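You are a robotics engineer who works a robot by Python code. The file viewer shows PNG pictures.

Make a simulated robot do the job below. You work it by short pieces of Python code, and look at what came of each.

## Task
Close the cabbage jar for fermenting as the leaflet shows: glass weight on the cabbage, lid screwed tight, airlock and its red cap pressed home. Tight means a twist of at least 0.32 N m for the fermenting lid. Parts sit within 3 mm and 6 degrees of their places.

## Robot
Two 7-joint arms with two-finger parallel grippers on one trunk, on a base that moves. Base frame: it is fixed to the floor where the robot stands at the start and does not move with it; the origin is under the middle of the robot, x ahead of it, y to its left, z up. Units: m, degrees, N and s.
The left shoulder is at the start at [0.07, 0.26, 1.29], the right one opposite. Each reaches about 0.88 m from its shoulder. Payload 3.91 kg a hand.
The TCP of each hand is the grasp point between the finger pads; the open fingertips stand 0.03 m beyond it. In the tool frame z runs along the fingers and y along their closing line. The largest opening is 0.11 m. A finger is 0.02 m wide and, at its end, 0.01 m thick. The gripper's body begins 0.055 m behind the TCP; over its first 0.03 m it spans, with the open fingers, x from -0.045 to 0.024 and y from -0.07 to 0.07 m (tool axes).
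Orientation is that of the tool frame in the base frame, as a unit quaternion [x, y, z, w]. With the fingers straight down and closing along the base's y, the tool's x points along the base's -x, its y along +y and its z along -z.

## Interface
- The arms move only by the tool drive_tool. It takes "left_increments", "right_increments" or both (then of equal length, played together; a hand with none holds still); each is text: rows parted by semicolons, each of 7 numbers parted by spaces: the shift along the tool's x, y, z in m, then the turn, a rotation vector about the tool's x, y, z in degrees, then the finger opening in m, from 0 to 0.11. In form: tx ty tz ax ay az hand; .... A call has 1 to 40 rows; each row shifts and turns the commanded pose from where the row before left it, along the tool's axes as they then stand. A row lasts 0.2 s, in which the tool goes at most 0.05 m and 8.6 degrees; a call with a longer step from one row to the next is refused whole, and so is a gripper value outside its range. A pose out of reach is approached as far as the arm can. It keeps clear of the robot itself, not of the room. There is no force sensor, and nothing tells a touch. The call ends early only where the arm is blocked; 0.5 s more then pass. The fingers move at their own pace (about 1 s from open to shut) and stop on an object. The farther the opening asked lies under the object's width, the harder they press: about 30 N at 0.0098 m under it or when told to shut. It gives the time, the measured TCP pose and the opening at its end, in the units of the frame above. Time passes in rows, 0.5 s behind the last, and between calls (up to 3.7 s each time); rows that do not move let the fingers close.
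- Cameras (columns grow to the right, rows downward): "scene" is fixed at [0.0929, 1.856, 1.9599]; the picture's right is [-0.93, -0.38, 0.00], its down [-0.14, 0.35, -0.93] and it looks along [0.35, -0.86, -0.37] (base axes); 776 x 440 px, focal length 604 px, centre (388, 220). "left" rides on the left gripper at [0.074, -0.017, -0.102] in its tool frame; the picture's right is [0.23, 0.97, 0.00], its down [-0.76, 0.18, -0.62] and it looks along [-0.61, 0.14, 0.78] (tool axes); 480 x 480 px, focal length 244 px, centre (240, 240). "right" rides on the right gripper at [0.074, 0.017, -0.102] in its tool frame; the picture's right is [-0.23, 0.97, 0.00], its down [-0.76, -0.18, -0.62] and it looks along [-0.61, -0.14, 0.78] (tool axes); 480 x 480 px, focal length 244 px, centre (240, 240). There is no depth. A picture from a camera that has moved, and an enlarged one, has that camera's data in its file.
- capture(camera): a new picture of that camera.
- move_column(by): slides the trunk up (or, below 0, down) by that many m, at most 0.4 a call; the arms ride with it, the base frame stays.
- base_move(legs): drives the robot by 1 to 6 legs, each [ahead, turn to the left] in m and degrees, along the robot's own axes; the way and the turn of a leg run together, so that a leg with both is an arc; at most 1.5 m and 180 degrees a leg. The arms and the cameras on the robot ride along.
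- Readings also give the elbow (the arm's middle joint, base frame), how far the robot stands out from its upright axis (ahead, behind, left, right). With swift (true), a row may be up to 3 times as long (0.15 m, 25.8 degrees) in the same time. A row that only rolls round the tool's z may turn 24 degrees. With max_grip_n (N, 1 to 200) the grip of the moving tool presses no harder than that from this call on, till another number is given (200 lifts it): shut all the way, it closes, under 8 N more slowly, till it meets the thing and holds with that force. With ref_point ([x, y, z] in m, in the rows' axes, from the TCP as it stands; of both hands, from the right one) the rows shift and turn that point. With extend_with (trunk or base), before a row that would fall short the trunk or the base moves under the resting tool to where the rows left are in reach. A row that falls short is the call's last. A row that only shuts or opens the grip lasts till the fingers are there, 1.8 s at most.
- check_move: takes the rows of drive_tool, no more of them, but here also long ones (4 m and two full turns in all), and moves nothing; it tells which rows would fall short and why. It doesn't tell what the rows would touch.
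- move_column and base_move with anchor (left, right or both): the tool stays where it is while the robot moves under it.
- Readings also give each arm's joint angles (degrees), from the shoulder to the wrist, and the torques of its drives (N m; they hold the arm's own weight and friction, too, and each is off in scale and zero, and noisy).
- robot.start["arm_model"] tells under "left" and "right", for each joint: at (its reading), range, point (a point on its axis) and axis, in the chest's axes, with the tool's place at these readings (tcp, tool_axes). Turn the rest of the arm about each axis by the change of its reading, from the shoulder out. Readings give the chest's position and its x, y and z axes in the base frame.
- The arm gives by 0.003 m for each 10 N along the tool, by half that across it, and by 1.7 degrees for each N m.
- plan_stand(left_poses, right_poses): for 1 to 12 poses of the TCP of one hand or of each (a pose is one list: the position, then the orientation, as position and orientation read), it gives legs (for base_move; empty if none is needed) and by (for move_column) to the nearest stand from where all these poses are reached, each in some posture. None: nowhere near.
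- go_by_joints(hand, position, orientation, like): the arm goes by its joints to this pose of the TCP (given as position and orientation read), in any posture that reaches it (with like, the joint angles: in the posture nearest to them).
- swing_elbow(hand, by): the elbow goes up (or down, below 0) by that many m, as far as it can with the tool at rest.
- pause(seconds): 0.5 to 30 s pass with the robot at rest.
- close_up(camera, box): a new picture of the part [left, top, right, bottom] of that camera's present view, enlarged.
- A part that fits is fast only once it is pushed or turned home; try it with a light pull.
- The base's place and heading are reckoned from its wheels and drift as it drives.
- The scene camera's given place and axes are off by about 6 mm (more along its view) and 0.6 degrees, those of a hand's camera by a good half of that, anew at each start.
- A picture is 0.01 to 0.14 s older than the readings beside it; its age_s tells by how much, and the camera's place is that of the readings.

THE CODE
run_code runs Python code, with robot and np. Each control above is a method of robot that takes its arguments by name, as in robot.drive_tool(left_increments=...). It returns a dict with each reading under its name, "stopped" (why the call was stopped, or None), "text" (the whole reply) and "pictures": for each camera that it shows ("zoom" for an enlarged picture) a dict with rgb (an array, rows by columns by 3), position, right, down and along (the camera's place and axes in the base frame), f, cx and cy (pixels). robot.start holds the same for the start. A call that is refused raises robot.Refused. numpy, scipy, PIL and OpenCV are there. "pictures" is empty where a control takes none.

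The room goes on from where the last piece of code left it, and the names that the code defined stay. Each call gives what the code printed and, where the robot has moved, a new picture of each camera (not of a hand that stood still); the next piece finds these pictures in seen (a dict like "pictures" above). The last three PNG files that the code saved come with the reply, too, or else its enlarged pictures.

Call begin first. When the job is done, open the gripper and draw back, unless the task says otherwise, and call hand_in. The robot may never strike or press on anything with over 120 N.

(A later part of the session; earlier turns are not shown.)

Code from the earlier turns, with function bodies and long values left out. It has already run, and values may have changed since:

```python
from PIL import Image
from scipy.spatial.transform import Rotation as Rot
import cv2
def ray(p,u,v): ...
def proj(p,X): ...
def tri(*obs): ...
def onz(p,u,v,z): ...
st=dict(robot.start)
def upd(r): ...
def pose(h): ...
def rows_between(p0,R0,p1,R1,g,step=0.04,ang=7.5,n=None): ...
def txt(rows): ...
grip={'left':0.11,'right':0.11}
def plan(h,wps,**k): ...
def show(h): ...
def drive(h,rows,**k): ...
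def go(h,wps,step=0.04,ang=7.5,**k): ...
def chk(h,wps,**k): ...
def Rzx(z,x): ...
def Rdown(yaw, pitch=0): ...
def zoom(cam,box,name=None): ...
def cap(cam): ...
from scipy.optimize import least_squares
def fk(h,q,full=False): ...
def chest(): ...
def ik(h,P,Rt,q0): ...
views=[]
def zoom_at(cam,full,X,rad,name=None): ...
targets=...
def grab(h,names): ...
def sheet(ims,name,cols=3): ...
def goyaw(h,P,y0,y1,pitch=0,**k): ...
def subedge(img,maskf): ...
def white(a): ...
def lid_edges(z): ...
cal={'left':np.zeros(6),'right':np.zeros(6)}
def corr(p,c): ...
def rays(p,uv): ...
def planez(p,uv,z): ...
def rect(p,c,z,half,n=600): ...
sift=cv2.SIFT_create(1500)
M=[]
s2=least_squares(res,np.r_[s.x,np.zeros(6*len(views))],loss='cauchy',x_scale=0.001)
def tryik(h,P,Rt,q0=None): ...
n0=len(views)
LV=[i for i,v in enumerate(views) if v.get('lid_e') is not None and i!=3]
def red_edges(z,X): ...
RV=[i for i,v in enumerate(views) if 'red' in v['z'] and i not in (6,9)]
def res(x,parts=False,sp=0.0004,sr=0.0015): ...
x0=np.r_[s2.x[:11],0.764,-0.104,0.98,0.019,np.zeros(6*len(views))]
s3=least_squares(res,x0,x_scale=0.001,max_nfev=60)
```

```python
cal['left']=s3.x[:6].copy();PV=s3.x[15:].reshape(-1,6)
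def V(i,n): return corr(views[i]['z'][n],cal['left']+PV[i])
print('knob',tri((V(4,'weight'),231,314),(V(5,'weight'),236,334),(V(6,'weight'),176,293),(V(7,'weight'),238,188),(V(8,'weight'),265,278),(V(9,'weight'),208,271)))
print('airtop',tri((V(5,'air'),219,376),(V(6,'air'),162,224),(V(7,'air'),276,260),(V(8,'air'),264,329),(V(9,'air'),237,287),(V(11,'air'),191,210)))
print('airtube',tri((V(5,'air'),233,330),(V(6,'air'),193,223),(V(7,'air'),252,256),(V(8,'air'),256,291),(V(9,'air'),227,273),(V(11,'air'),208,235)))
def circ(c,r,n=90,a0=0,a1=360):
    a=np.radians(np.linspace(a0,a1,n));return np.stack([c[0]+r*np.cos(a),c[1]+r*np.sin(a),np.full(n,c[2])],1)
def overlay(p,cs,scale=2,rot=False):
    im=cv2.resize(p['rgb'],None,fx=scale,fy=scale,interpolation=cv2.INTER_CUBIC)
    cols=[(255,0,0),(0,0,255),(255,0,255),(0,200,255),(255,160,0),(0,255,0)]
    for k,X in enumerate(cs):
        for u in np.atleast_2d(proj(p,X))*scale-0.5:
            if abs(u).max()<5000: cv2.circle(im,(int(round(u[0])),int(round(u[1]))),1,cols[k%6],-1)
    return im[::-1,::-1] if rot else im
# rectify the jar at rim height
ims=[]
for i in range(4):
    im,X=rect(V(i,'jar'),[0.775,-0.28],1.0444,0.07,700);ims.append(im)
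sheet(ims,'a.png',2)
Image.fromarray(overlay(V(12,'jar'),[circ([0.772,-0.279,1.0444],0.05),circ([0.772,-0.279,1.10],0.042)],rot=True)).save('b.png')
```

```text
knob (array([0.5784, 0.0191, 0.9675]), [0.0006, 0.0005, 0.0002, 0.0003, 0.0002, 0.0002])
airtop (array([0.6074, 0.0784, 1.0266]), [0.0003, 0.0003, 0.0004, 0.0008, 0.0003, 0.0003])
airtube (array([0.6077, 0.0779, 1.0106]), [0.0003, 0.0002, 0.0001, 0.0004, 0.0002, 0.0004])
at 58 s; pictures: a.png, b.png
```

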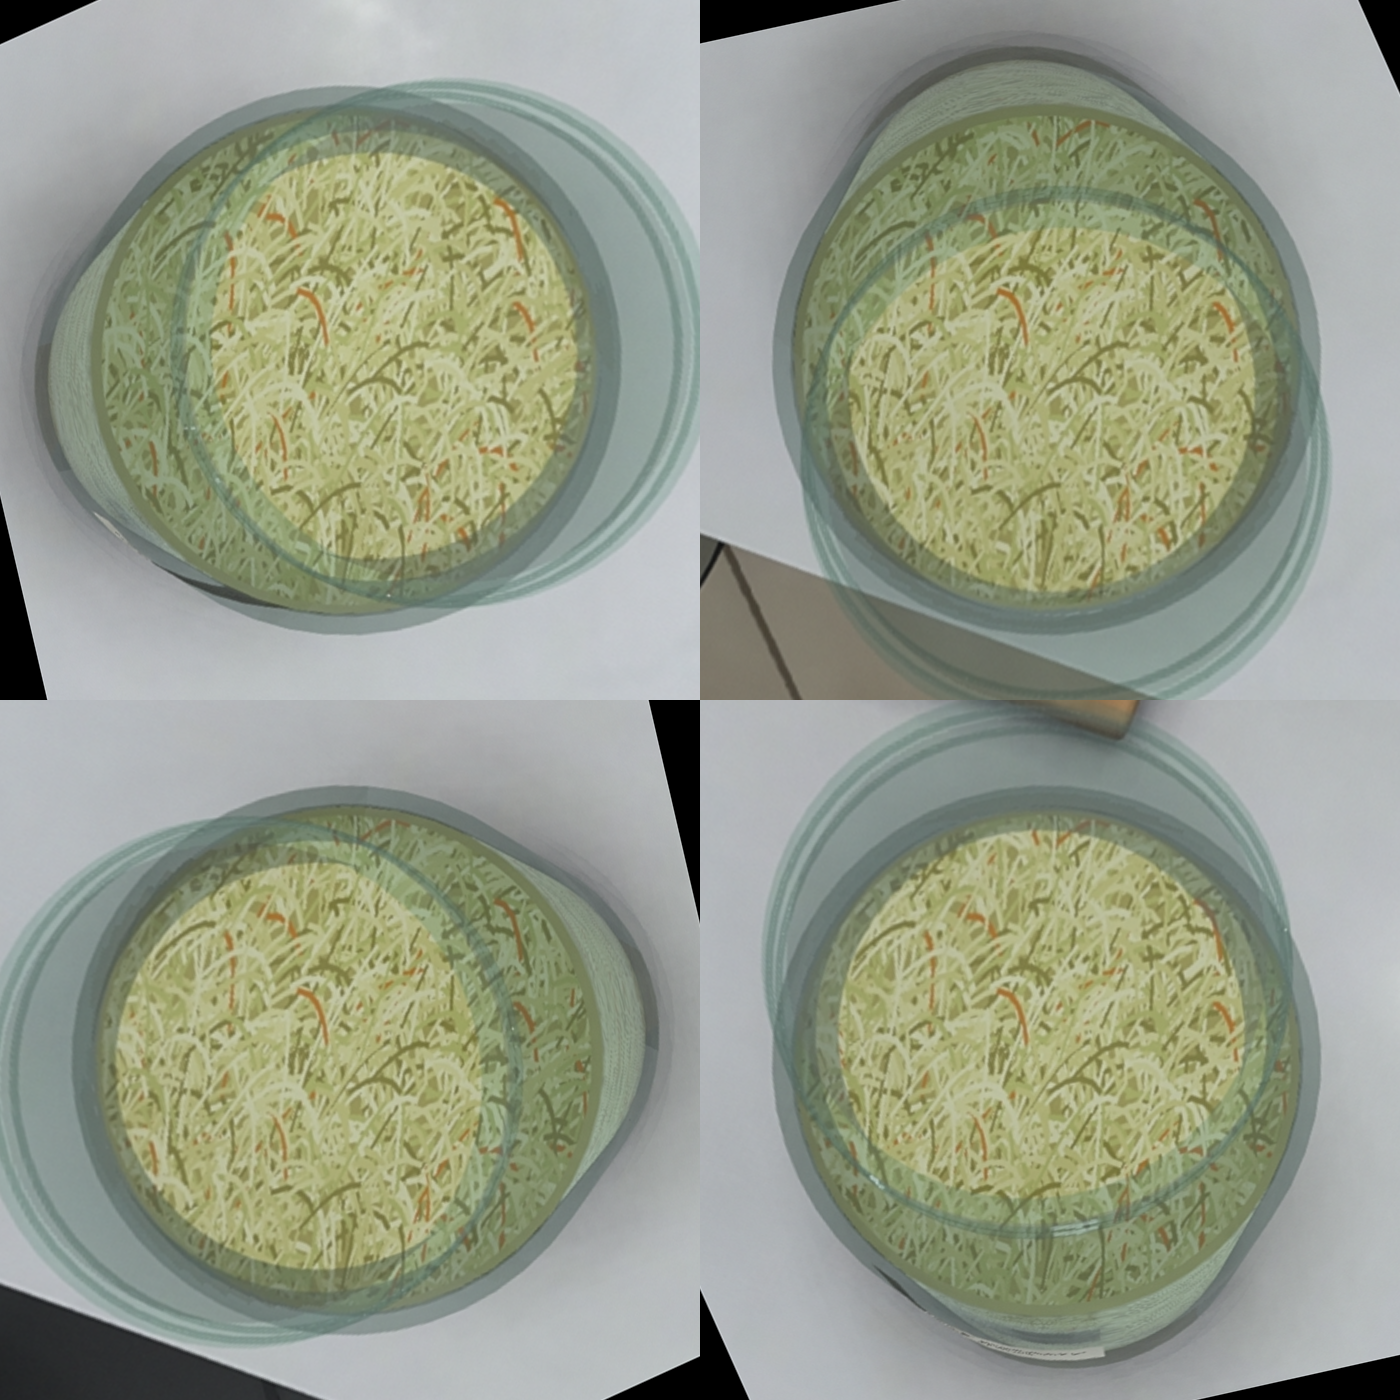

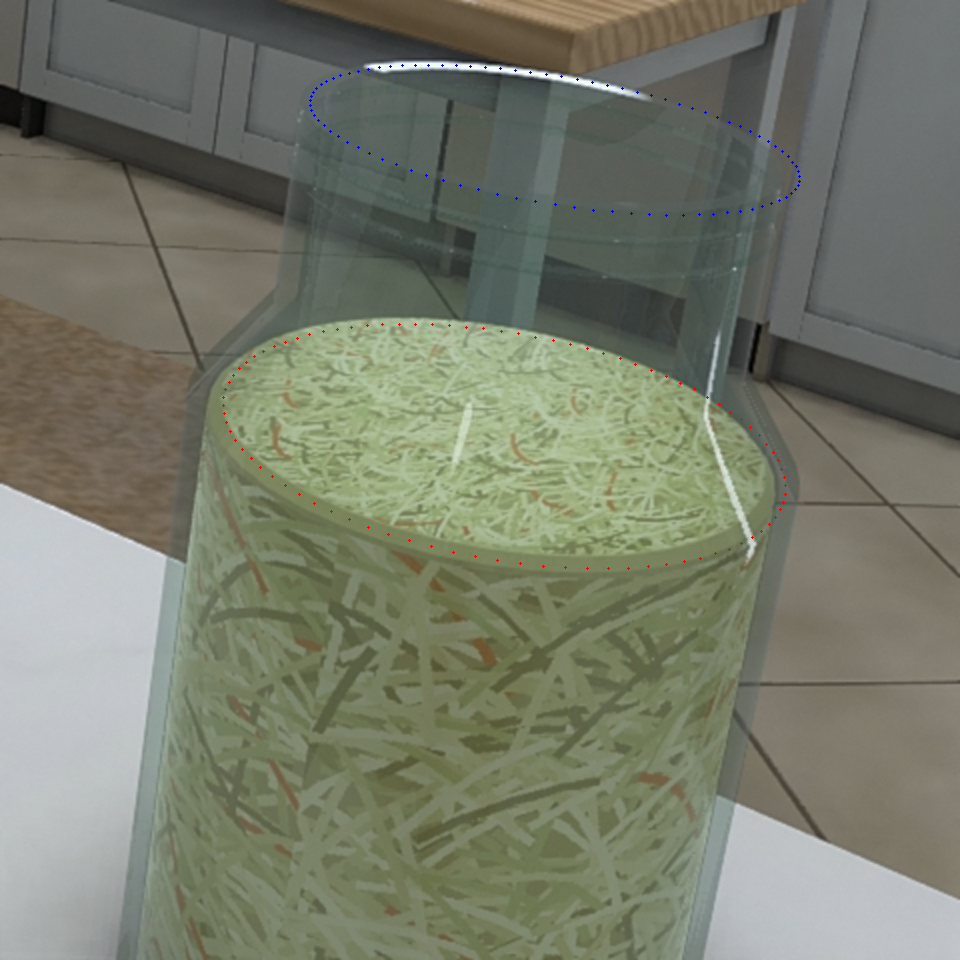

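```python
J=np.array([0.7745,-0.282])
def Rside(yaw,down=0):
    c,s_=np.cos(np.radians(down)),np.sin(np.radians(down))
    return Rzx([np.cos(np.radians(yaw))*c,np.sin(np.radians(yaw))*c,-s_],[0,0,1])
def side(yaw,back,z): return np.r_[J-back*np.array([np.cos(np.radians(yaw)),np.sin(np.radians(yaw))]),z]
for yaw in (60,75,90):
    for back in (0.2,0.1,0.015):
        print(yaw,back,end=' ');tryik('right',side(yaw,back,1.072),Rside(yaw),[45,0,-100,70,25,-15,-125])
```

```text
60 0.2 [ 0.6745 -0.4552  1.072 ] [  31.   25.  -95.  124.   50.  -26. -166.] 0.0 6 elbow [ 0.634  -0.9033  1.0438]
60 0.1 [ 0.7245 -0.3686  1.072 ] [  46.   14. -102.  107.   50.  -31. -149.] 0.0 23 elbow [ 0.6961 -0.8148  1.0867]
60 0.015 [ 0.767 -0.295  1.072] [  52.    5. -101.   90.   41.  -30. -135.] 0.0 28 elbow [ 0.7085 -0.751   1.1117]
75 0.2 [ 0.7227 -0.4752  1.072 ] [  42.   37.  -91.  118.   24.  -12. -139.] 0.0 26 elbow [ 0.6851 -0.9623  1.1107]
75 0.1 [ 0.7486 -0.3786  1.072 ] [  51.   22.  -96.  104.   26.  -15. -132.] 0.0 40 elbow [ 0.7216 -0.8631  1.1182]
75 0.015 [ 0.7706 -0.2965  1.072 ] [  55.   10.  -97.   88.   24.  -13. -125.] 0.0 33 elbow [ 0.728  -0.7807  1.1287]
90 0.2 [ 0.7745 -0.482   1.072 ] [  51.   39.  -89.  104.    9.   12. -125.] 0.0 40 elbow [ 0.7179 -0.9658  1.1549]
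90 0.1 [ 0.7745 -0.382   1.072 ] [  55.   24.  -92.   94.   11.    7. -123.] 0.0 47 elbow [ 0.7397 -0.8714  1.1451]
90 0.015 [ 0.7745 -0.297   1.072 ] [  58.   12.  -93.   81.   12.    7. -120.] 0.0 35 elbow [ 0.7408 -0.786   1.1464]
at 58 s; pictures: none, as the robot has not moved
```

```python
q=tryik('right',[0.76,-0.58,1.2],Rside(85),[55,40,-90,110,10,10,-125])
r=upd(robot.go_by_joints(hand='right',position=[0.76,-0.58,1.2],orientation=list(Rot.from_matrix(Rside(85)).as_quat()),like=[float(a) for a in q]));show('right')
go('right',[(side(80,0.17,1.072),Rside(80))]);upd(robot.pause(seconds=0.5))
vr=grab('right',['jar']);Image.fromarray(overlay(vr['z']['jar'],[circ([*J,1.0444],0.05),circ([*J,1.10],0.042)])).save('a.png')
f=cap('left');z=zoom('left',[140,130,340,290],'b.png')
```

```text
[ 0.76 -0.58  1.2 ] [  49.   58.  -70.  129.   -2.    2. -116.] 0.0 15 elbow [ 0.6774 -1.0731  1.2114]
right t 63.8 p [ 0.7595 -0.5805  1.2009] x [-0.002   0.0001  1.    ] z [0.0839 0.9965 0.0001] w 0.1098 
   q [50.6, 58.1, -71.7, 128.9, -1.0, 1.8, -115.6] tau [13.54, 6.62, 7.67, 3.96, 1.93, 0.75, -0.05] elbow [0.6766, -1.0712, 1.2142]
right t 65.3 p [ 0.7467 -0.4468  1.0696] x [-0.0005 -0.006   1.    ] z [0.1773 0.9841 0.006 ] w 0.1098 
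   q [38.2, 32.7, -76.6, 110.1, 7.3, -4.8, -135.8] tau [14.45, 1.85, 6.29, 5.77, 1.46, 1.01, -0.1] elbow [0.6744, -0.9432, 1.092]
at 66 s; pictures: scene, right, a.png, b.png
```

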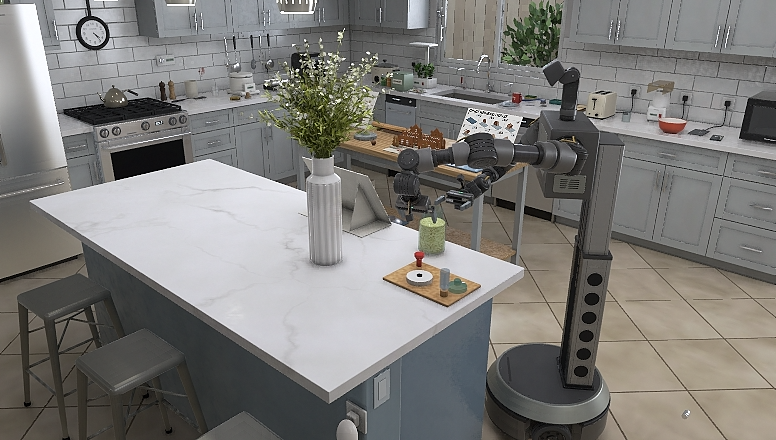

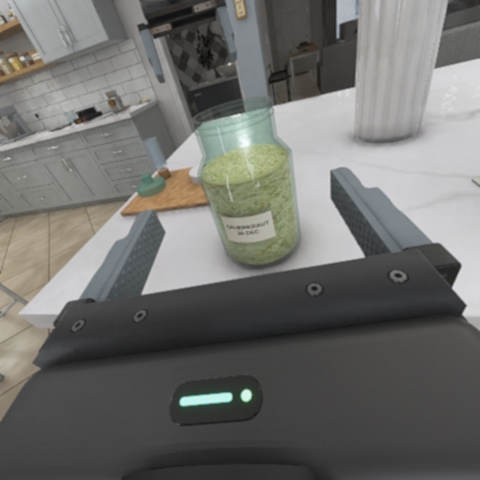

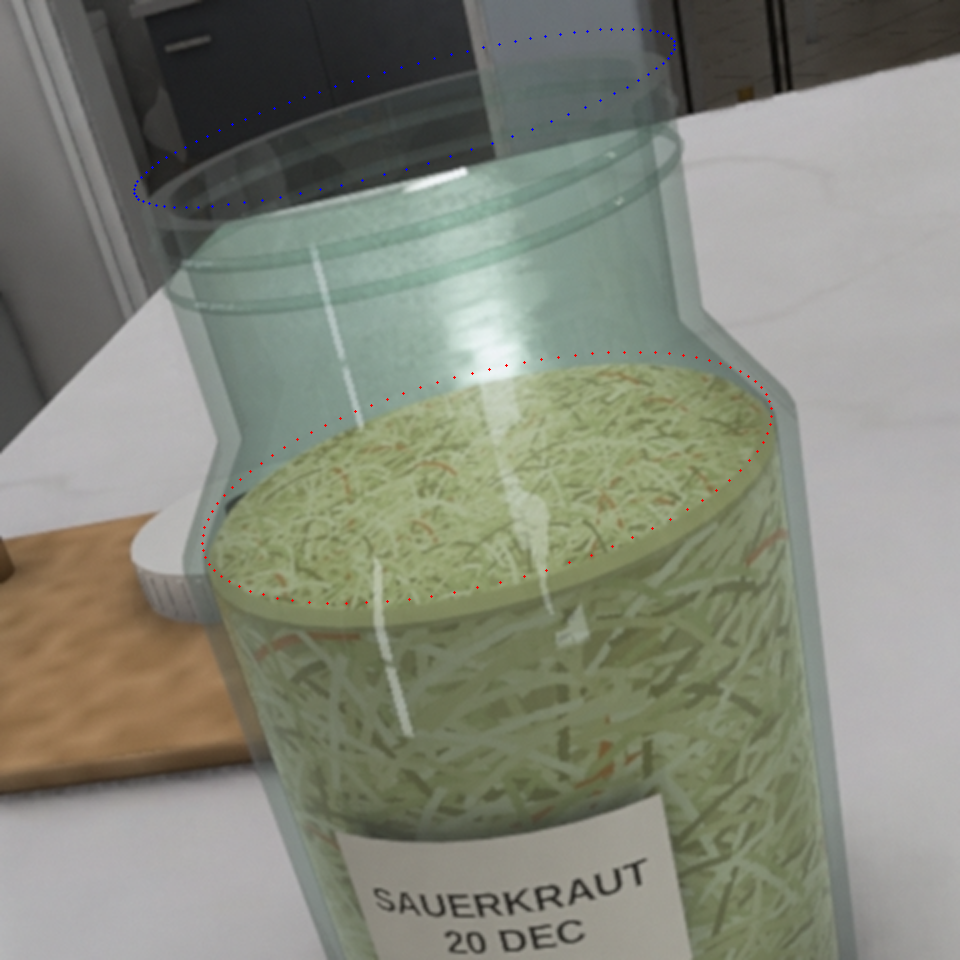

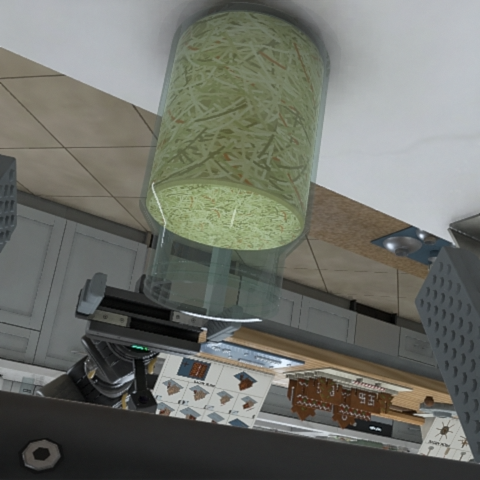

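```python
def sideview(p,c,z0,z1,half,res_=0.0002,grid=0.01,dirv=None):
    d=np.array(c[:2])-p['position'][:2] if dirv is None else np.array(dirv,float)
    d=d/np.linalg.norm(d);t=np.array([d[1],-d[0],0])
    ss=np.arange(-half,half,res_)+res_/2;zs=np.arange(z1,z0,-res_)-res_/2
    X=np.r_[c[:2],0]+ss[None,:,None]*t+zs[:,None,None]*np.array([0,0,1.])
    uv=proj(p,X.reshape(-1,3)).reshape(len(zs),len(ss),2).astype(np.float32)-0.5
    im=cv2.remap(p['rgb'],uv[...,0],uv[...,1],cv2.INTER_CUBIC).copy()
    for zz in np.arange(np.ceil(z0/grid)*grid,z1,grid):
        y=int(round((z1-zz)/res_));im[min(y,len(zs)-1),::6]=(255,0,0);cv2.putText(im,'%.3f'%zz,(2,y-2),0,0.4,(255,255,0),1)
    for s_ in np.arange(-int(half/grid),int(half/grid)+1)*grid:
        x=int(round((s_+half)/res_));im[::(3 if abs(s_)<1e-6 else 6),min(x,len(ss)-1)]=(0,0,255)
    return im,t
# match cabbage texture between right view and calibrated left view 1
def cabfe(p):
    im,X=rect(p,J,1.0444,0.045,300);im=cv2.GaussianBlur(im,(0,0),1.2)
    k,d=sift.detectAndCompute(cv2.createCLAHE(3,(4,4)).apply(cv2.cvtColor(im,cv2.COLOR_RGB2GRAY)),None)
    pts=np.array([x.pt for x in k]);W=np.stack([J[0]+(pts[:,0]+.5)/300*.09-.045,J[1]-((pts[:,1]+.5)/300*.09-.045),np.full(len(pts),1.0444)],1);return W,d
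Wl,dl=cabfe(V(3,'jar'));Wr,dr=cabfe(vr['z']['jar'])
ms=[a for a,b in cv2.BFMatcher().knnMatch(dr,dl,k=2) if a.distance<0.8*b.distance]
dd=np.array([Wr[a.queryIdx]-Wl[a.trainIdx] for a in ms]);print(len(ms),np.median(dd,0))
ok=np.linalg.norm(dd-np.median(dd,0),axis=1)<0.003;print(ok.sum())
robs=[(vr['z']['jar'],proj(vr['z']['jar'],Wr[[a.queryIdx for a in ms]])[ok],Wl[[a.trainIdx for a in ms]][ok])]
zb=zoom('right',[115,120,215,220],'c.png')
im1,_=sideview(V(12,'jar'),J,1.02,1.12,0.07)
im2,_=sideview(vr['z']['jar'],J,1.02,1.12,0.07)
sheet([im1,im2],'a.png',1)
```

```text
147 [-0.0003 -0.0046  0.    ]
143
at 66 s; pictures: c.png, a.png
```

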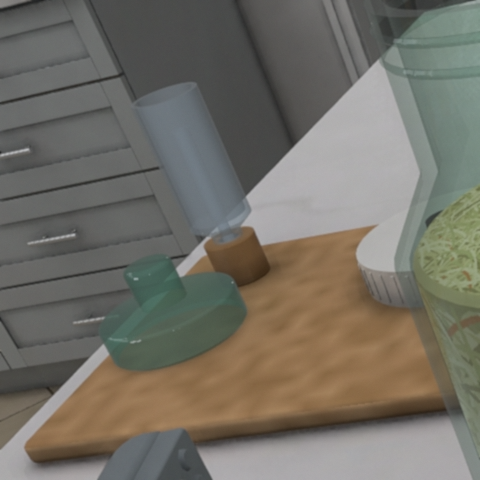

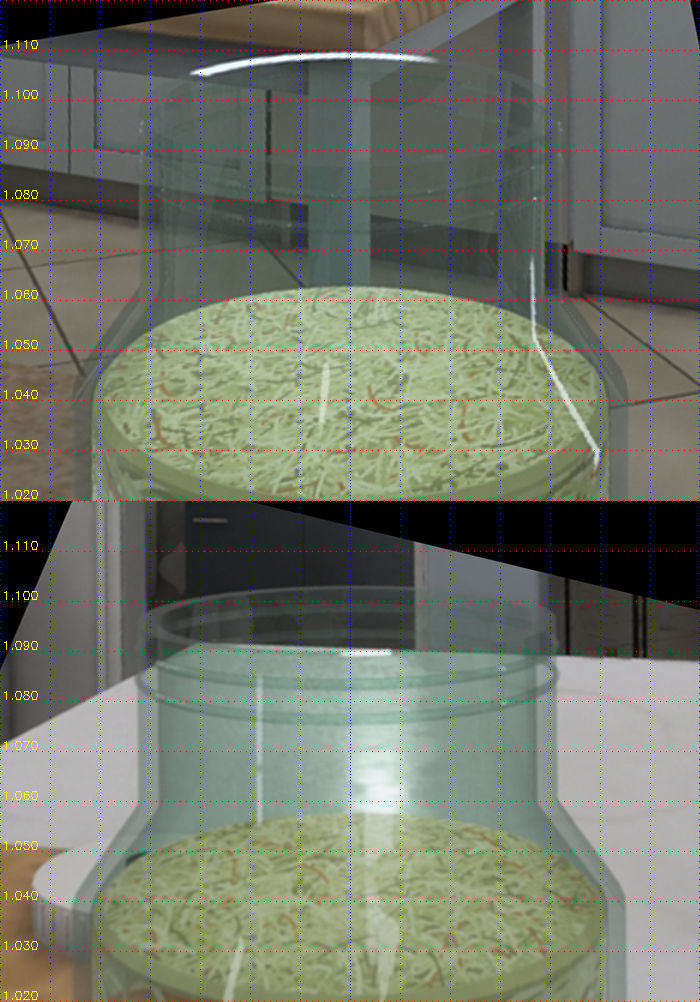

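```python
Wt=np.array([0.5784,0.0191]);Lid=np.array([0.7237,0.0065]);Air=np.array([0.6076,0.0781]);Red=np.array([0.7652,-0.1046])
robs.append((zb,np.array([[166,96.5],[147,263.]]),np.array([[*Air,1.0266],[*Wt,0.9675]])))
def fitcam(obs,w=None):
    def f(c):
        return np.concatenate([((proj(corr(p,c),X)-uv)/p['f']/0.0007/np.sqrt(max(1,len(uv)/6))).ravel() for p,uv,X in obs]+[c/np.r_[[0.004]*3,[0.007]*3]])
    s=least_squares(f,np.zeros(6),loss='soft_l1',x_scale=0.001);return s.x
cal['right']=fitcam(robs);print(cal['right']*1000)
zbc=corr(zb,cal['right'])
a,_=sideview(zbc,Wt,0.915,1.035,0.05);b,_=sideview(zbc,Air,0.915,1.035,0.05);c_,_=sideview(V(10,'red'),Red,0.915,1.035,0.05)
sheet([a,b,c_],'a.png',3)
o1=overlay(V(10,'lid'),[circ([*Lid,0.9493],0.0468),circ([*Lid,0.931],0.0468),circ([*Lid,0.954],0.010,40),circ([*Lid,0.954],0.0055,30)])
o2=overlay(V(5,'weight'),[circ([*Wt,0.931],0.034),circ([*Wt,0.947],0.034),circ([*Wt,0.947],0.012,40),circ([*Wt,0.9675],0.012,40)])
sheet([o1,o2],'b.png',2)
Image.fromarray(sideview(corr(vr['z']['jar'],cal['right']),J,1.02,1.12,0.07,0.00015)[0]).save('c.png')
```

```text
[ 0.2823  0.3733 -4.3628  2.0348 -3.7746  3.8212]
at 66 s; pictures: a.png, b.png, c.png
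```

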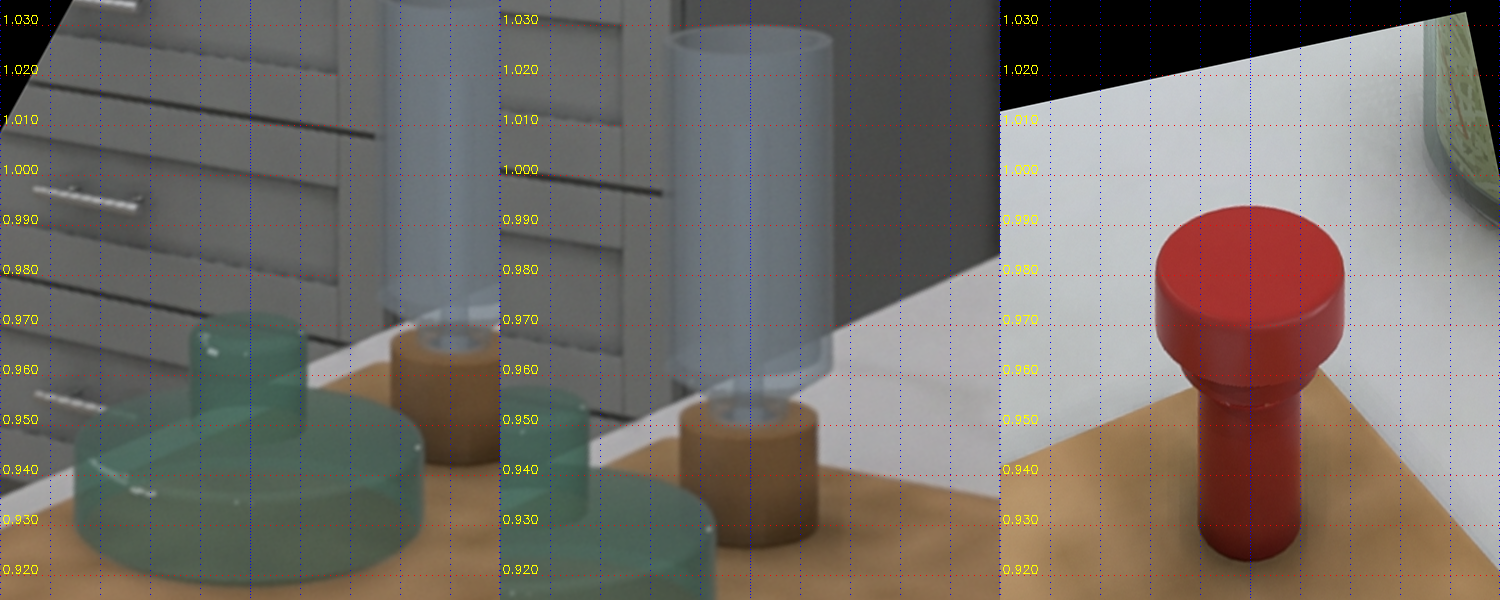

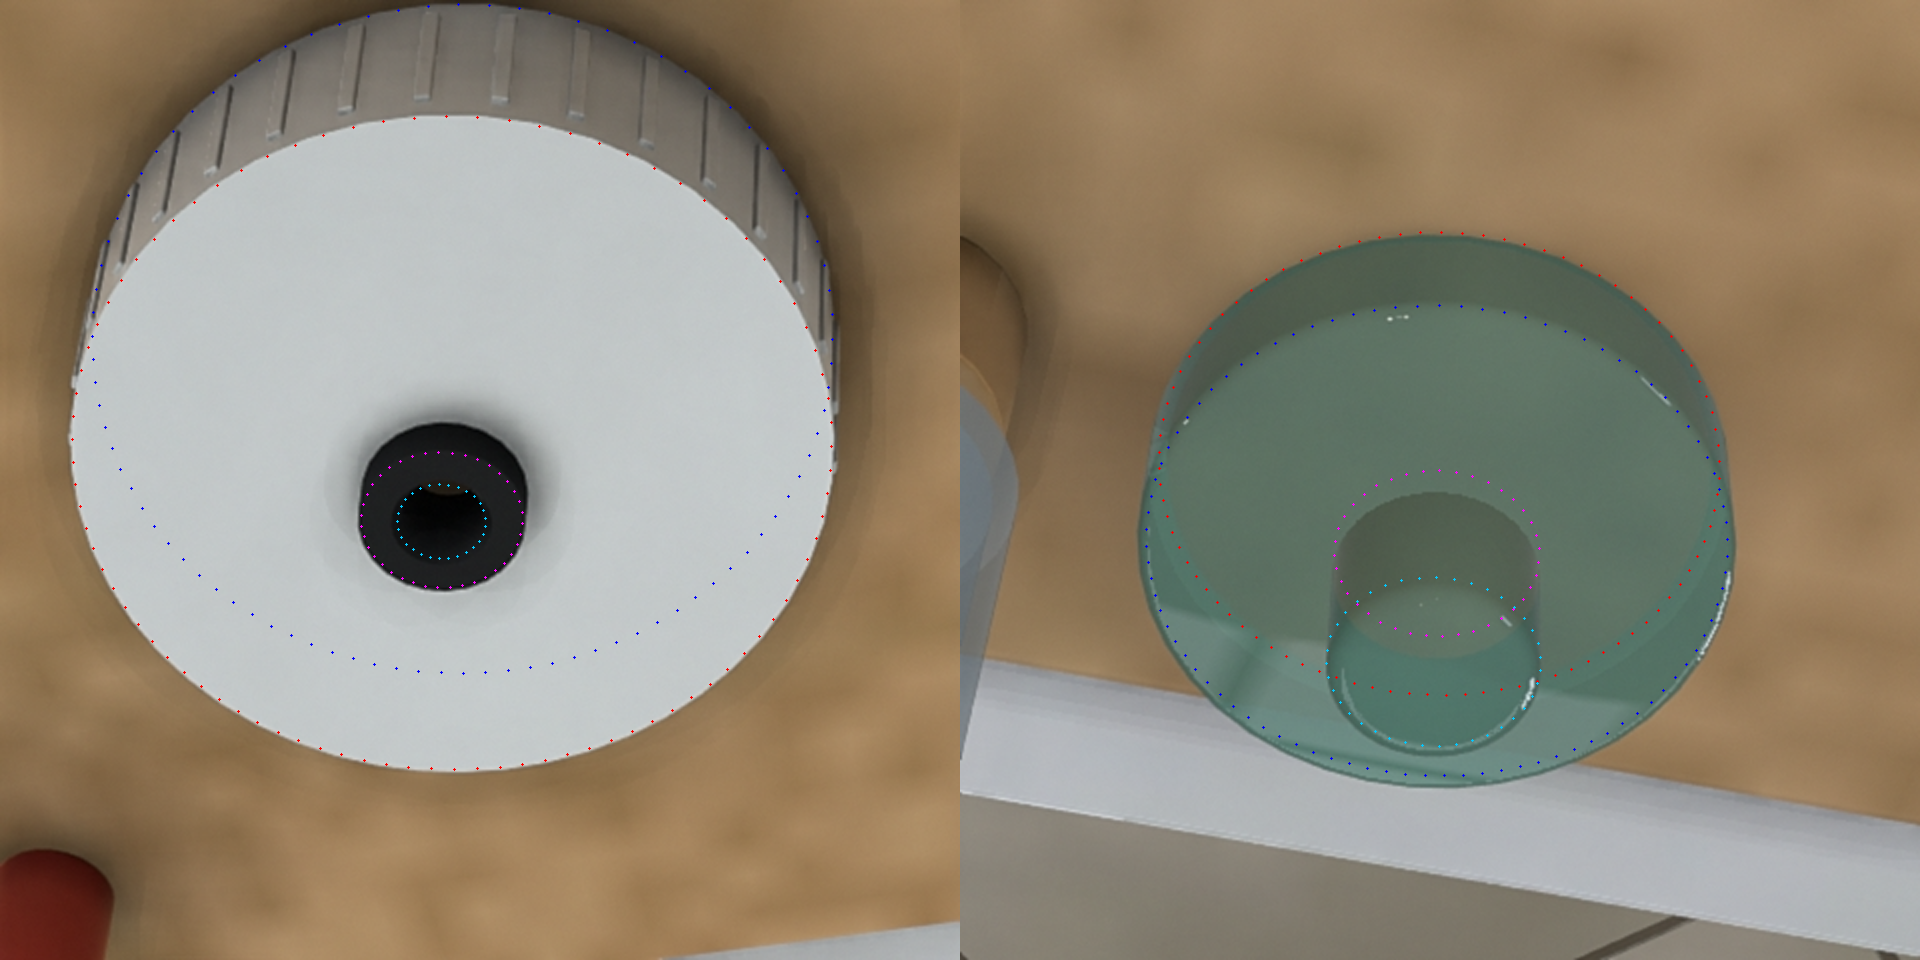

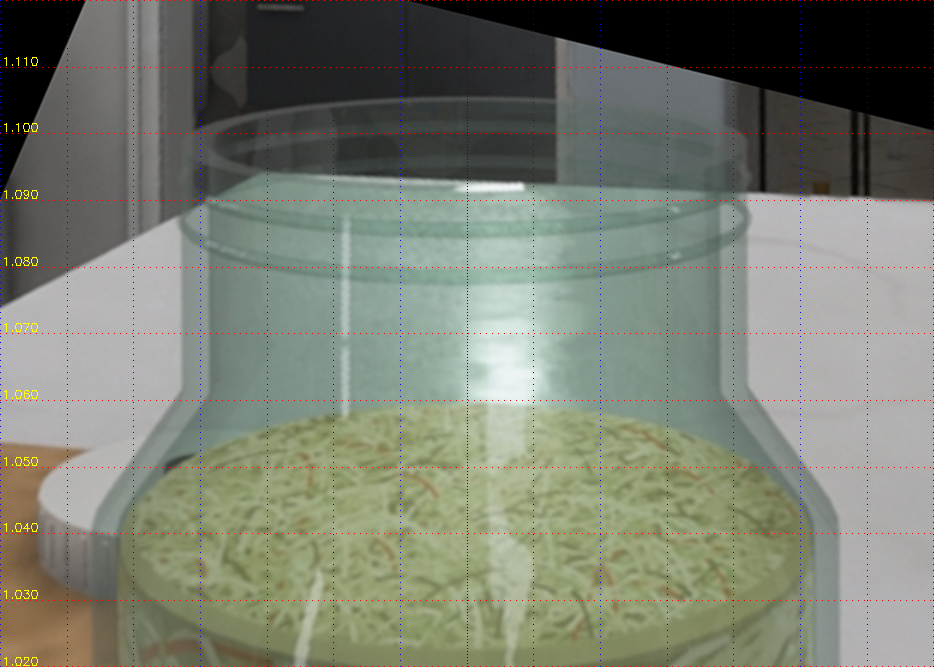

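```python
def fine(h,P,Rt,tol=0.0006,atol=0.25,n=3):
    for i in range(n):
        p,R_=pose(h);e=np.linalg.norm(np.array(P)-p);a=np.degrees(np.linalg.norm(Rot.from_matrix(R_.T@Rt).as_rotvec()))
        if e<tol and a<atol: break
        rows=plan(h,[(P,Rt)]);rows.append([0]*6+[grip[h]])
        upd(robot.drive_tool(**{h+'_increments':txt(rows)}))
    p,R_=pose(h);print(h,'fine',i,'err mm',(p-P)*1000,'deg',np.degrees(Rot.from_matrix(R_@Rt.T).as_rotvec()))
def ccap(h): return corr(cap(h),cal[h])
def czoom(h,X,rad,name=None): return corr(zoom_at(h,cap(h),X,rad,name),cal[h])
go('left',[([*J,1.2],Rdown(-100),0.028),([*J,1.145],Rdown(-100),0.028)])
fine('left',[*J,1.145],Rdown(-100))
go('right',[(side(80,0.17,1.13),Rside(80))])
z=czoom('right',[*J,1.15],0.075)
Image.fromarray(sideview(z,J,1.08,1.22,0.07,0.00015)[0]).save('a.png')
z=czoom('left',[*J,1.10],0.06)
Image.fromarray(overlay(z,[circ([*J,1.099],0.038),circ([*J,1.099],0.042),circ([*J,1.0444],0.05)])).save('b.png')
```

```text
left t 68.1 p [ 0.7742 -0.2874  1.1493] x [ 0.1776  0.9841 -0.001 ] z [ 0.0041 -0.0018 -1.    ] w 0.0279 
   q [112.7, 18.4, -117.2, 94.2, -68.7, 20.0, 48.7] tau [23.59, 0.87, 8.01, -4.4, -0.13, -0.02, -0.09] elbow [0.5885, -0.1425, 1.4806]
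left fine 2 err mm [ 2.   0.9 -0.9] deg [-0.0878 -0.0737 -0.2274]
right t 70.9 p [ 0.742  -0.4488  1.1296] x [-0.0004  0.0071  1.    ] z [ 0.1723  0.985  -0.0069] w 0.1098 
   q [44.1, 34.5, -75.9, 118.8, 4.4, -13.7, -130.2] tau [15.7, 2.14, 7.07, 5.54, 1.48, 0.96, 0.02] elbow [0.6994, -0.9476, 1.1172]
at 71 s; pictures: scene, right, left, a.png, b.png
```

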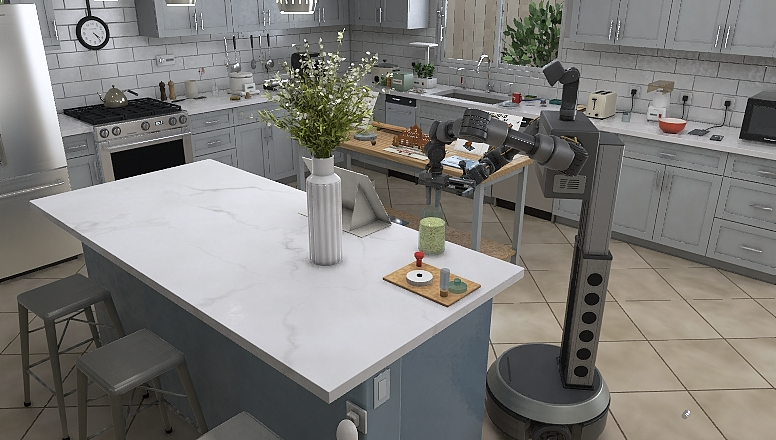

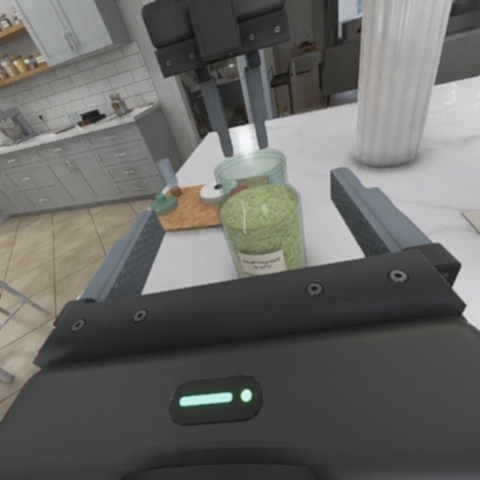

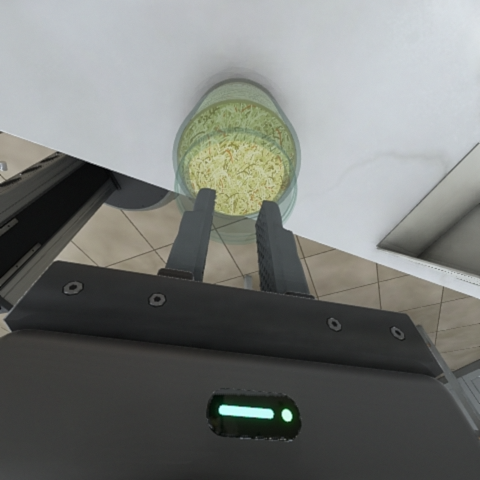

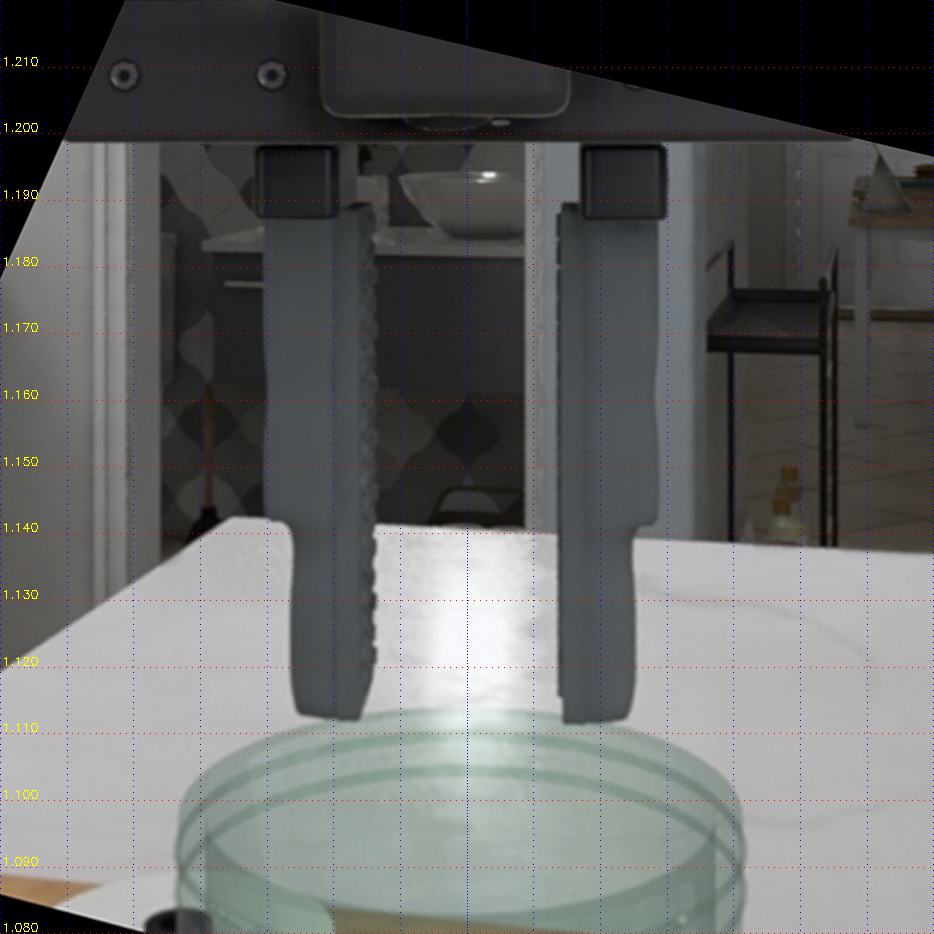

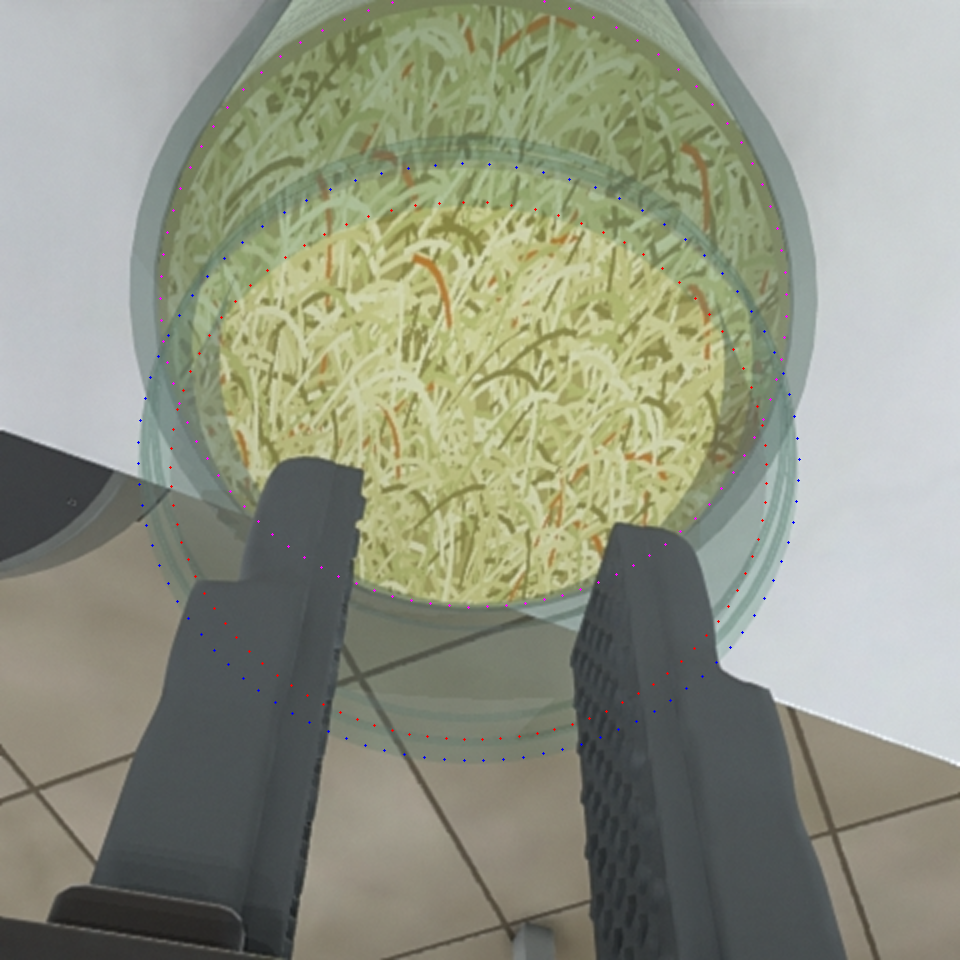

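```python
def rd(tag):
    p,R_=pose('left');print(tag,st['clock'],(p-[*J,1.145])*1000,np.degrees(Rot.from_matrix(R_@Rdown(-100).T).as_rotvec()).round(2),st['chest position'])
rd('now')
upd(robot.pause(seconds=1));rd('pause')
upd(robot.drive_tool(left_increments='0 0 0 0 0 0 0.028'));rd('zero')
upd(robot.pause(seconds=1));rd('pause')
upd(robot.drive_tool(left_increments='0 0 -0.01 0 0 0 0.028'));rd('up10')
upd(robot.pause(seconds=0.5));rd('pause')
upd(robot.pause(seconds=1));rd('pause')
upd(robot.drive_tool(left_increments='0 0.002 0 0 0 0 0.028'));rd('y+2')
upd(robot.pause(seconds=0.5));rd('pause')
upd(robot.pause(seconds=1));rd('pause')
upd(robot.drive_tool(left_increments='0 -0.002 0 0 0 0 0.028'));rd('y-2')
upd(robot.pause(seconds=1));rd('pause')
upd(robot.drive_tool(left_increments='0 -0.002 0 0 0 0 0.028'));rd('y-2')
upd(robot.pause(seconds=1));rd('pause')
```

```text
now 70.9 [ 2.1  1.1 -1.2] [-0.09 -0.07 -0.23] [0.286, -0.5957, 1.3492]
pause 71.9 [ 2.   1.1 -1. ] [-0.09 -0.07 -0.23] [0.2859, -0.5957, 1.3492]
zero 72.2 [ 2.  1. -1.] [-0.09 -0.07 -0.23] [0.2859, -0.5958, 1.3492]
pause 73.2 [ 2.  1. -1.] [-0.09 -0.07 -0.23] [0.2859, -0.5957, 1.3492]
up10 73.9 [-0.2  0.5 11.1] [-0.09 -0.07 -0.23] [0.2857, -0.5958, 1.3492]
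pause 74.4 [-0.6  0.1 10.8] [-0.09 -0.07 -0.23] [0.2857, -0.5958, 1.3492]
pause 75.4 [-0.4  0.2 10.7] [-0.09 -0.07 -0.23] [0.2859, -0.5957, 1.3492]
y+2 75.9 [2.6 0.6 8.5] [-0.09 -0.07 -0.23] [0.286, -0.5958, 1.3492]
pause 76.4 [2.4 0.3 8.5] [-0.09 -0.07 -0.23] [0.2859, -0.5957, 1.3492]
pause 77.4 [2.4 0.3 8.5] [-0.09 -0.07 -0.23] [0.2859, -0.5957, 1.3492]
y-2 78.0 [0.4 0.4 8.5] [-0.09 -0.07 -0.23] [0.2859, -0.5956, 1.3492]
pause 79.0 [0.4 0.3 8.5] [-0.09 -0.07 -0.23] [0.2859, -0.5957, 1.3492]
y-2 79.5 [-1.3  1.   9.3] [-0.09 -0.07 -0.23] [0.2859, -0.5958, 1.3492]
pause 80.5 [-1.1  1.1  9.5] [-0.09 -0.07 -0.23] [0.286, -0.5958, 1.3492]
at 81 s; pictures: scene, right, left
```

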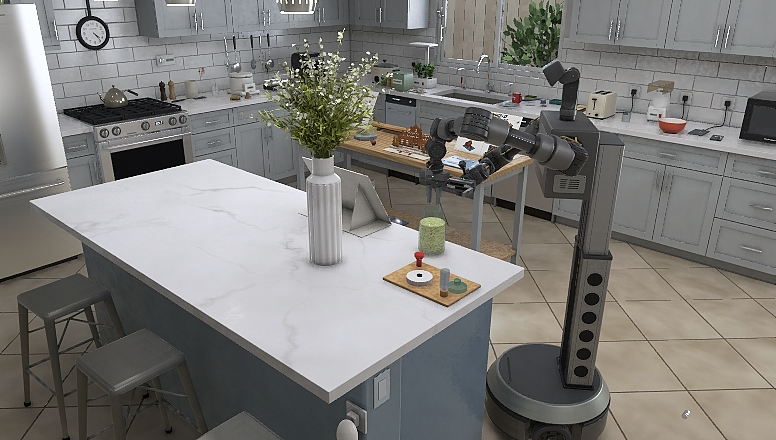

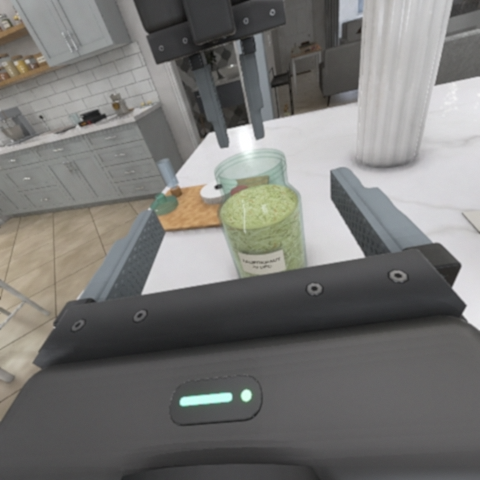

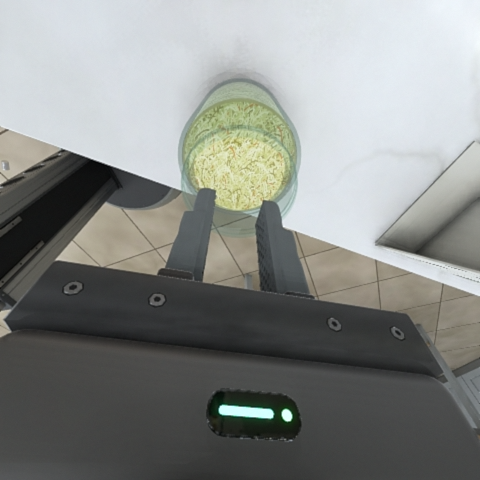

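```python
def Bm(p):
    B=np.stack([p['right'],p['down'],p['along']],1);U,_,Vt=np.linalg.svd(B);return U@Vt
for v in views:
    print(v['h'],(v['R'].T@(v['full']['position']-v['p'])*1000).round(2),np.degrees(Rot.from_matrix(v['R'].T@Bm(v['full'])).as_rotvec()).round(2))
def locate_cab(p):
    W,d=cabfe(p);ms=[a for a,b in cv2.BFMatcher().knnMatch(d,dl,k=2) if a.distance<0.7*b.distance]
    dd=np.array([W[a.queryIdx]-Wl[a.trainIdx] for a in ms]);return np.median(dd,0)[:2]*1000,len(ms)
for mv in (0.002,0.002,-0.002,0.002,-0.002,-0.002):
    upd(robot.drive_tool(left_increments='0 %f 0 0 0 0 0.028; 0 0 0 0 0 0 0.028'%mv))
    z=czoom('left',[*J,1.06],0.06);f=cap('left')
    print(mv,'read',((pose('left')[0]-[*J,1.155])*1000),'cam',f['position'],f['along'],'cab shift',locate_cab(z))
```

```text
left [  74.62  -17.76 -102.37] [-32.6  -25.96  73.82]
left [  72.41  -17.48 -101.68] [-32.6  -25.84  73.86]
left [  73.26  -16.41 -102.35] [-32.48 -25.75  73.83]
left [  73.67  -15.55 -101.84] [-32.41 -25.76  73.61]
left [  74.15  -17.31 -103.07] [-32.46 -25.91  73.64]
left [  72.75  -17.41 -102.69] [-32.48 -25.9   73.72]
left [  73.7   -18.75 -101.77] [-32.46 -25.84  73.74]
left [  74.61  -17.4  -102.04] [-32.56 -25.85  73.75]
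left [  72.7   -18.17 -101.54] [-32.5  -25.85  73.83]
left [  74.2   -16.86 -100.98] [-32.45 -25.78  73.73]
left [  75.33  -17.48 -101.45] [-32.64 -25.86  73.84]
left [  74.14  -18.64 -101.66] [-32.45 -25.81  73.8 ]
left [  75.51  -17.51 -101.16] [-32.51 -26.04  73.8 ]
right [  73.62   17.48 -104.02] [-27.51 -34.57  98.68]
0.002 read [ 1.2  1.1 -0.8] cam [ 0.7708 -0.2046  1.2553] [ 0.0317 -0.6219 -0.7825] cab shift (array([0.0963, 1.3287]), 625)
0.002 read [ 2.6  0.7 -0.2] cam [ 0.772  -0.206   1.2555] [ 0.0335 -0.624  -0.7807] cab shift (array([-0.2597, -0.4179]), 624)
-0.002 read [1.1 1.8 0.1] cam [ 0.7713 -0.2047  1.255 ] [ 0.0313 -0.6219 -0.7825] cab shift (array([-0.0865,  1.0408]), 604)
0.002 read [1.4 1.7 0.3] cam [ 0.7727 -0.2052  1.2568] [ 0.0325 -0.6227 -0.7818] cab shift (array([0.0681, 0.013 ]), 613)
-0.002 read [ 0.5  2.3 -0.8] cam [ 0.7708 -0.2061  1.2554] [ 0.0336 -0.6219 -0.7824] cab shift (array([ 0.4348, -0.3875]), 631)
-0.002 read [-2.4  1.5 -1. ] cam [ 0.7678 -0.2039  1.2555] [ 0.0348 -0.6241 -0.7806] cab shift (array([-0.2863,  0.993 ]), 618)
at 84 s; pictures: scene, 144_zoom.png, 148_zoom.png, 152_zoom.png
```

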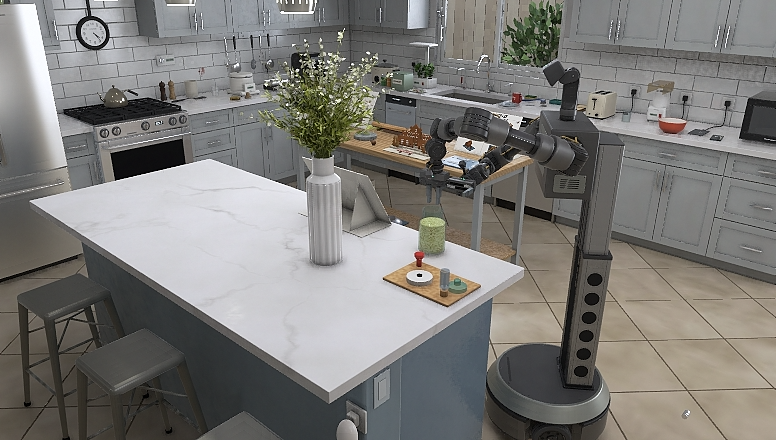

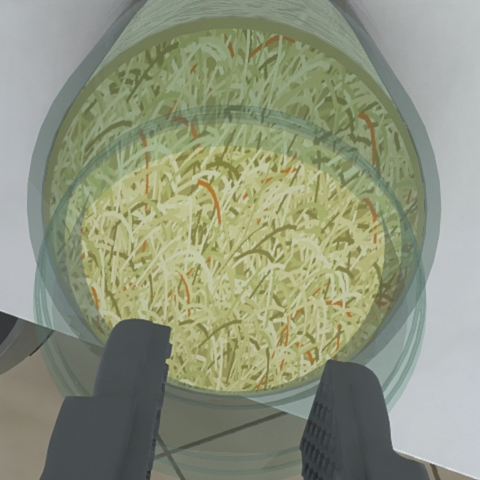

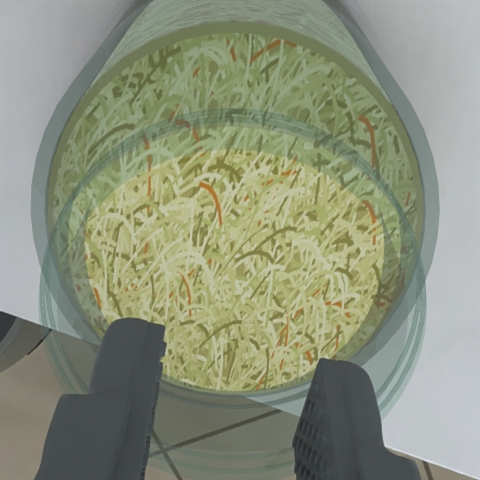

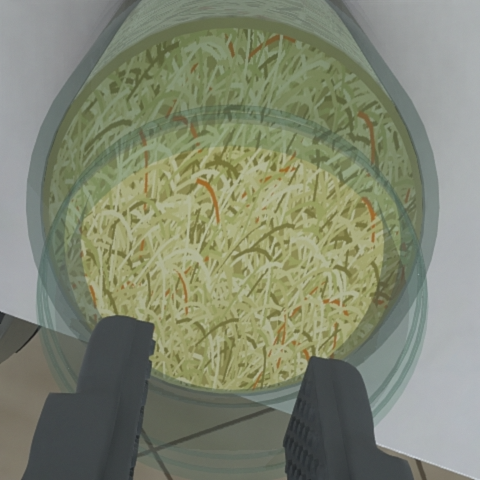

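```python
lv=[v for v in views if v['h']=='left']
Mt={'left':np.mean([v['R'].T@(v['full']['position']-v['p']) for v in lv],0)}
MR={'left':Rot.from_matrix([v['R'].T@Bm(v['full']) for v in lv]).mean().as_matrix()}
Sy=np.diag([1,-1,1.]);Mt['right']=Sy@Mt['left'];MR['right']=Sy@MR['left']@np.diag([-1,1,1.])
print(Mt,MR['right'],np.degrees(Rot.from_matrix(MR['right']).as_rotvec()))
def meas(h,f=None):
    if f is None: f=cap(h)
    Rc=Bm(f)@MR[h].T;p,R_=pose(h)
    Rm=Rot.from_matrix([Rc,R_]).mean().as_matrix()
    return 0.55*(f['position']-Rm@Mt[h])+0.45*p,Rm
cmd={'left':(np.array([J[0]-0.0015,J[1]+0.0018,1.1546]),meas('left')[1]),'right':meas('right')}
def integ(p,R_,rows):
    for r in rows:
        p=p+R_@np.array(r[:3]);R_=R_@Rot.from_rotvec(np.radians(r[3:6])).as_matrix()
    return p,R_
def plan(h,wps,**k):
    p,R_=cmd[h];rows=[];g=grip[h]
    for w in wps:
        p1=p if w[0] is None else np.array(w[0],float);R1=R_ if w[1] is None else w[1]
        g=w[2] if len(w)>2 else g
        rows+=rows_between(p,R_,p1,R1,g,**k);p,R_=p1,R1
    return rows
log=[]
def drive(h,rows,gain=0.3,quiet=False,**k):
    for i in range(0,len(rows),40):
        r=upd(robot.drive_tool(**{h+'_increments':txt(rows[i:i+40])},**k))
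        grip[h]=rows[min(i+39,len(rows)-1)][6];cmd[h]=integ(*cmd[h],rows[i:i+40])
        if r.get('stopped'): print(r['text']);break
    pm,Rm=meas(h,r['pictures'].get(h));p,R_=cmd[h];e=pm-p;er=Rot.from_matrix(Rm@R_.T).as_rotvec()
    if r.get('stopped') or np.linalg.norm(e)>0.02: print('!! cmd resync');cmd[h]=(pm,Rm)
    elif gain and np.linalg.norm(e)<0.004: cmd[h]=(p+gain*e,Rot.from_rotvec(gain*er).as_matrix()@R_)
    log.append((h,st['clock'],p,e,np.degrees(er),st[h+'_joint torques'],st[h+'_joint angles']))
    if not quiet: print(h,'t',st['clock'],'cmd',p,'err mm',(e*1000).round(1),'deg',np.degrees(er).round(2),'w',st[h+'_gripper_width'],'\n   q',st[h+'_joint angles'],'tau',st[h+'_joint torques'])
    return r
def go(h,wps,step=0.04,ang=7.5,hold=1,**k):
    rows=plan(h,wps,step=step,ang=ang);rows+=[[0]*6+[rows[-1][6]]]*hold
    return drive(h,rows,**k)
go('left',[([*J,1.2],Rdown(-100),0.05),([*Wt,1.15],Rdown(-100))])
go('left',[([*Wt,1.07],Rdown(-100))],step=0.02)
go('left',[([*Wt,1.03],Rdown(-100))],step=0.015)
z=czoom('left',[*Wt,0.965],0.05)
Image.fromarray(overlay(z,[circ([*Wt,0.931],0.035),circ([*Wt,0.949],0.035),circ([*Wt,0.949],0.012,40),circ([*Wt,0.968],0.012,40)])).save('a.png')
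```

```text
{'left': array([ 0.0739, -0.0174, -0.1019]), 'right': array([ 0.0739,  0.0174, -0.1019])} [[-0.2268 -0.7612 -0.6075]
 [ 0.9739 -0.1777 -0.1409]
 [-0.0007 -0.6237  0.7817]] [-27.4689 -34.5316  98.7357]
left t 86.9 cmd [0.5784 0.0191 1.15  ] err mm [ 0.  -0.2  1.8] deg [0.18 0.4  0.3 ] w 0.0501 
   q [130.3, 63.7, -135.0, 103.4, -79.0, 14.4, 8.9] tau [14.58, -9.87, 8.57, -3.44, -0.16, -0.13, -0.11]
left t 88.3 cmd [0.5784 0.0191 1.07  ] err mm [-0.7 -1.3  2.1] deg [0.21 0.42 0.36] w 0.0501 
   q [117.5, 65.0, -132.9, 102.7, -70.9, 7.1, 9.3] tau [15.67, -6.47, 8.08, -2.63, 0.03, -0.07, -0.07]
left t 89.2 cmd [0.5784 0.0191 1.03  ] err mm [-0.5 -2.3  1. ] deg [ 0.39  0.16 -0.21] w 0.0501 
   q [109.0, 65.2, -129.6, 100.9, -67.0, 3.3, 7.9] tau [16.5, -4.35, 7.45, -2.36, 0.0, -0.06, -0.12]
at 89 s; pictures: scene, left, a.png
```

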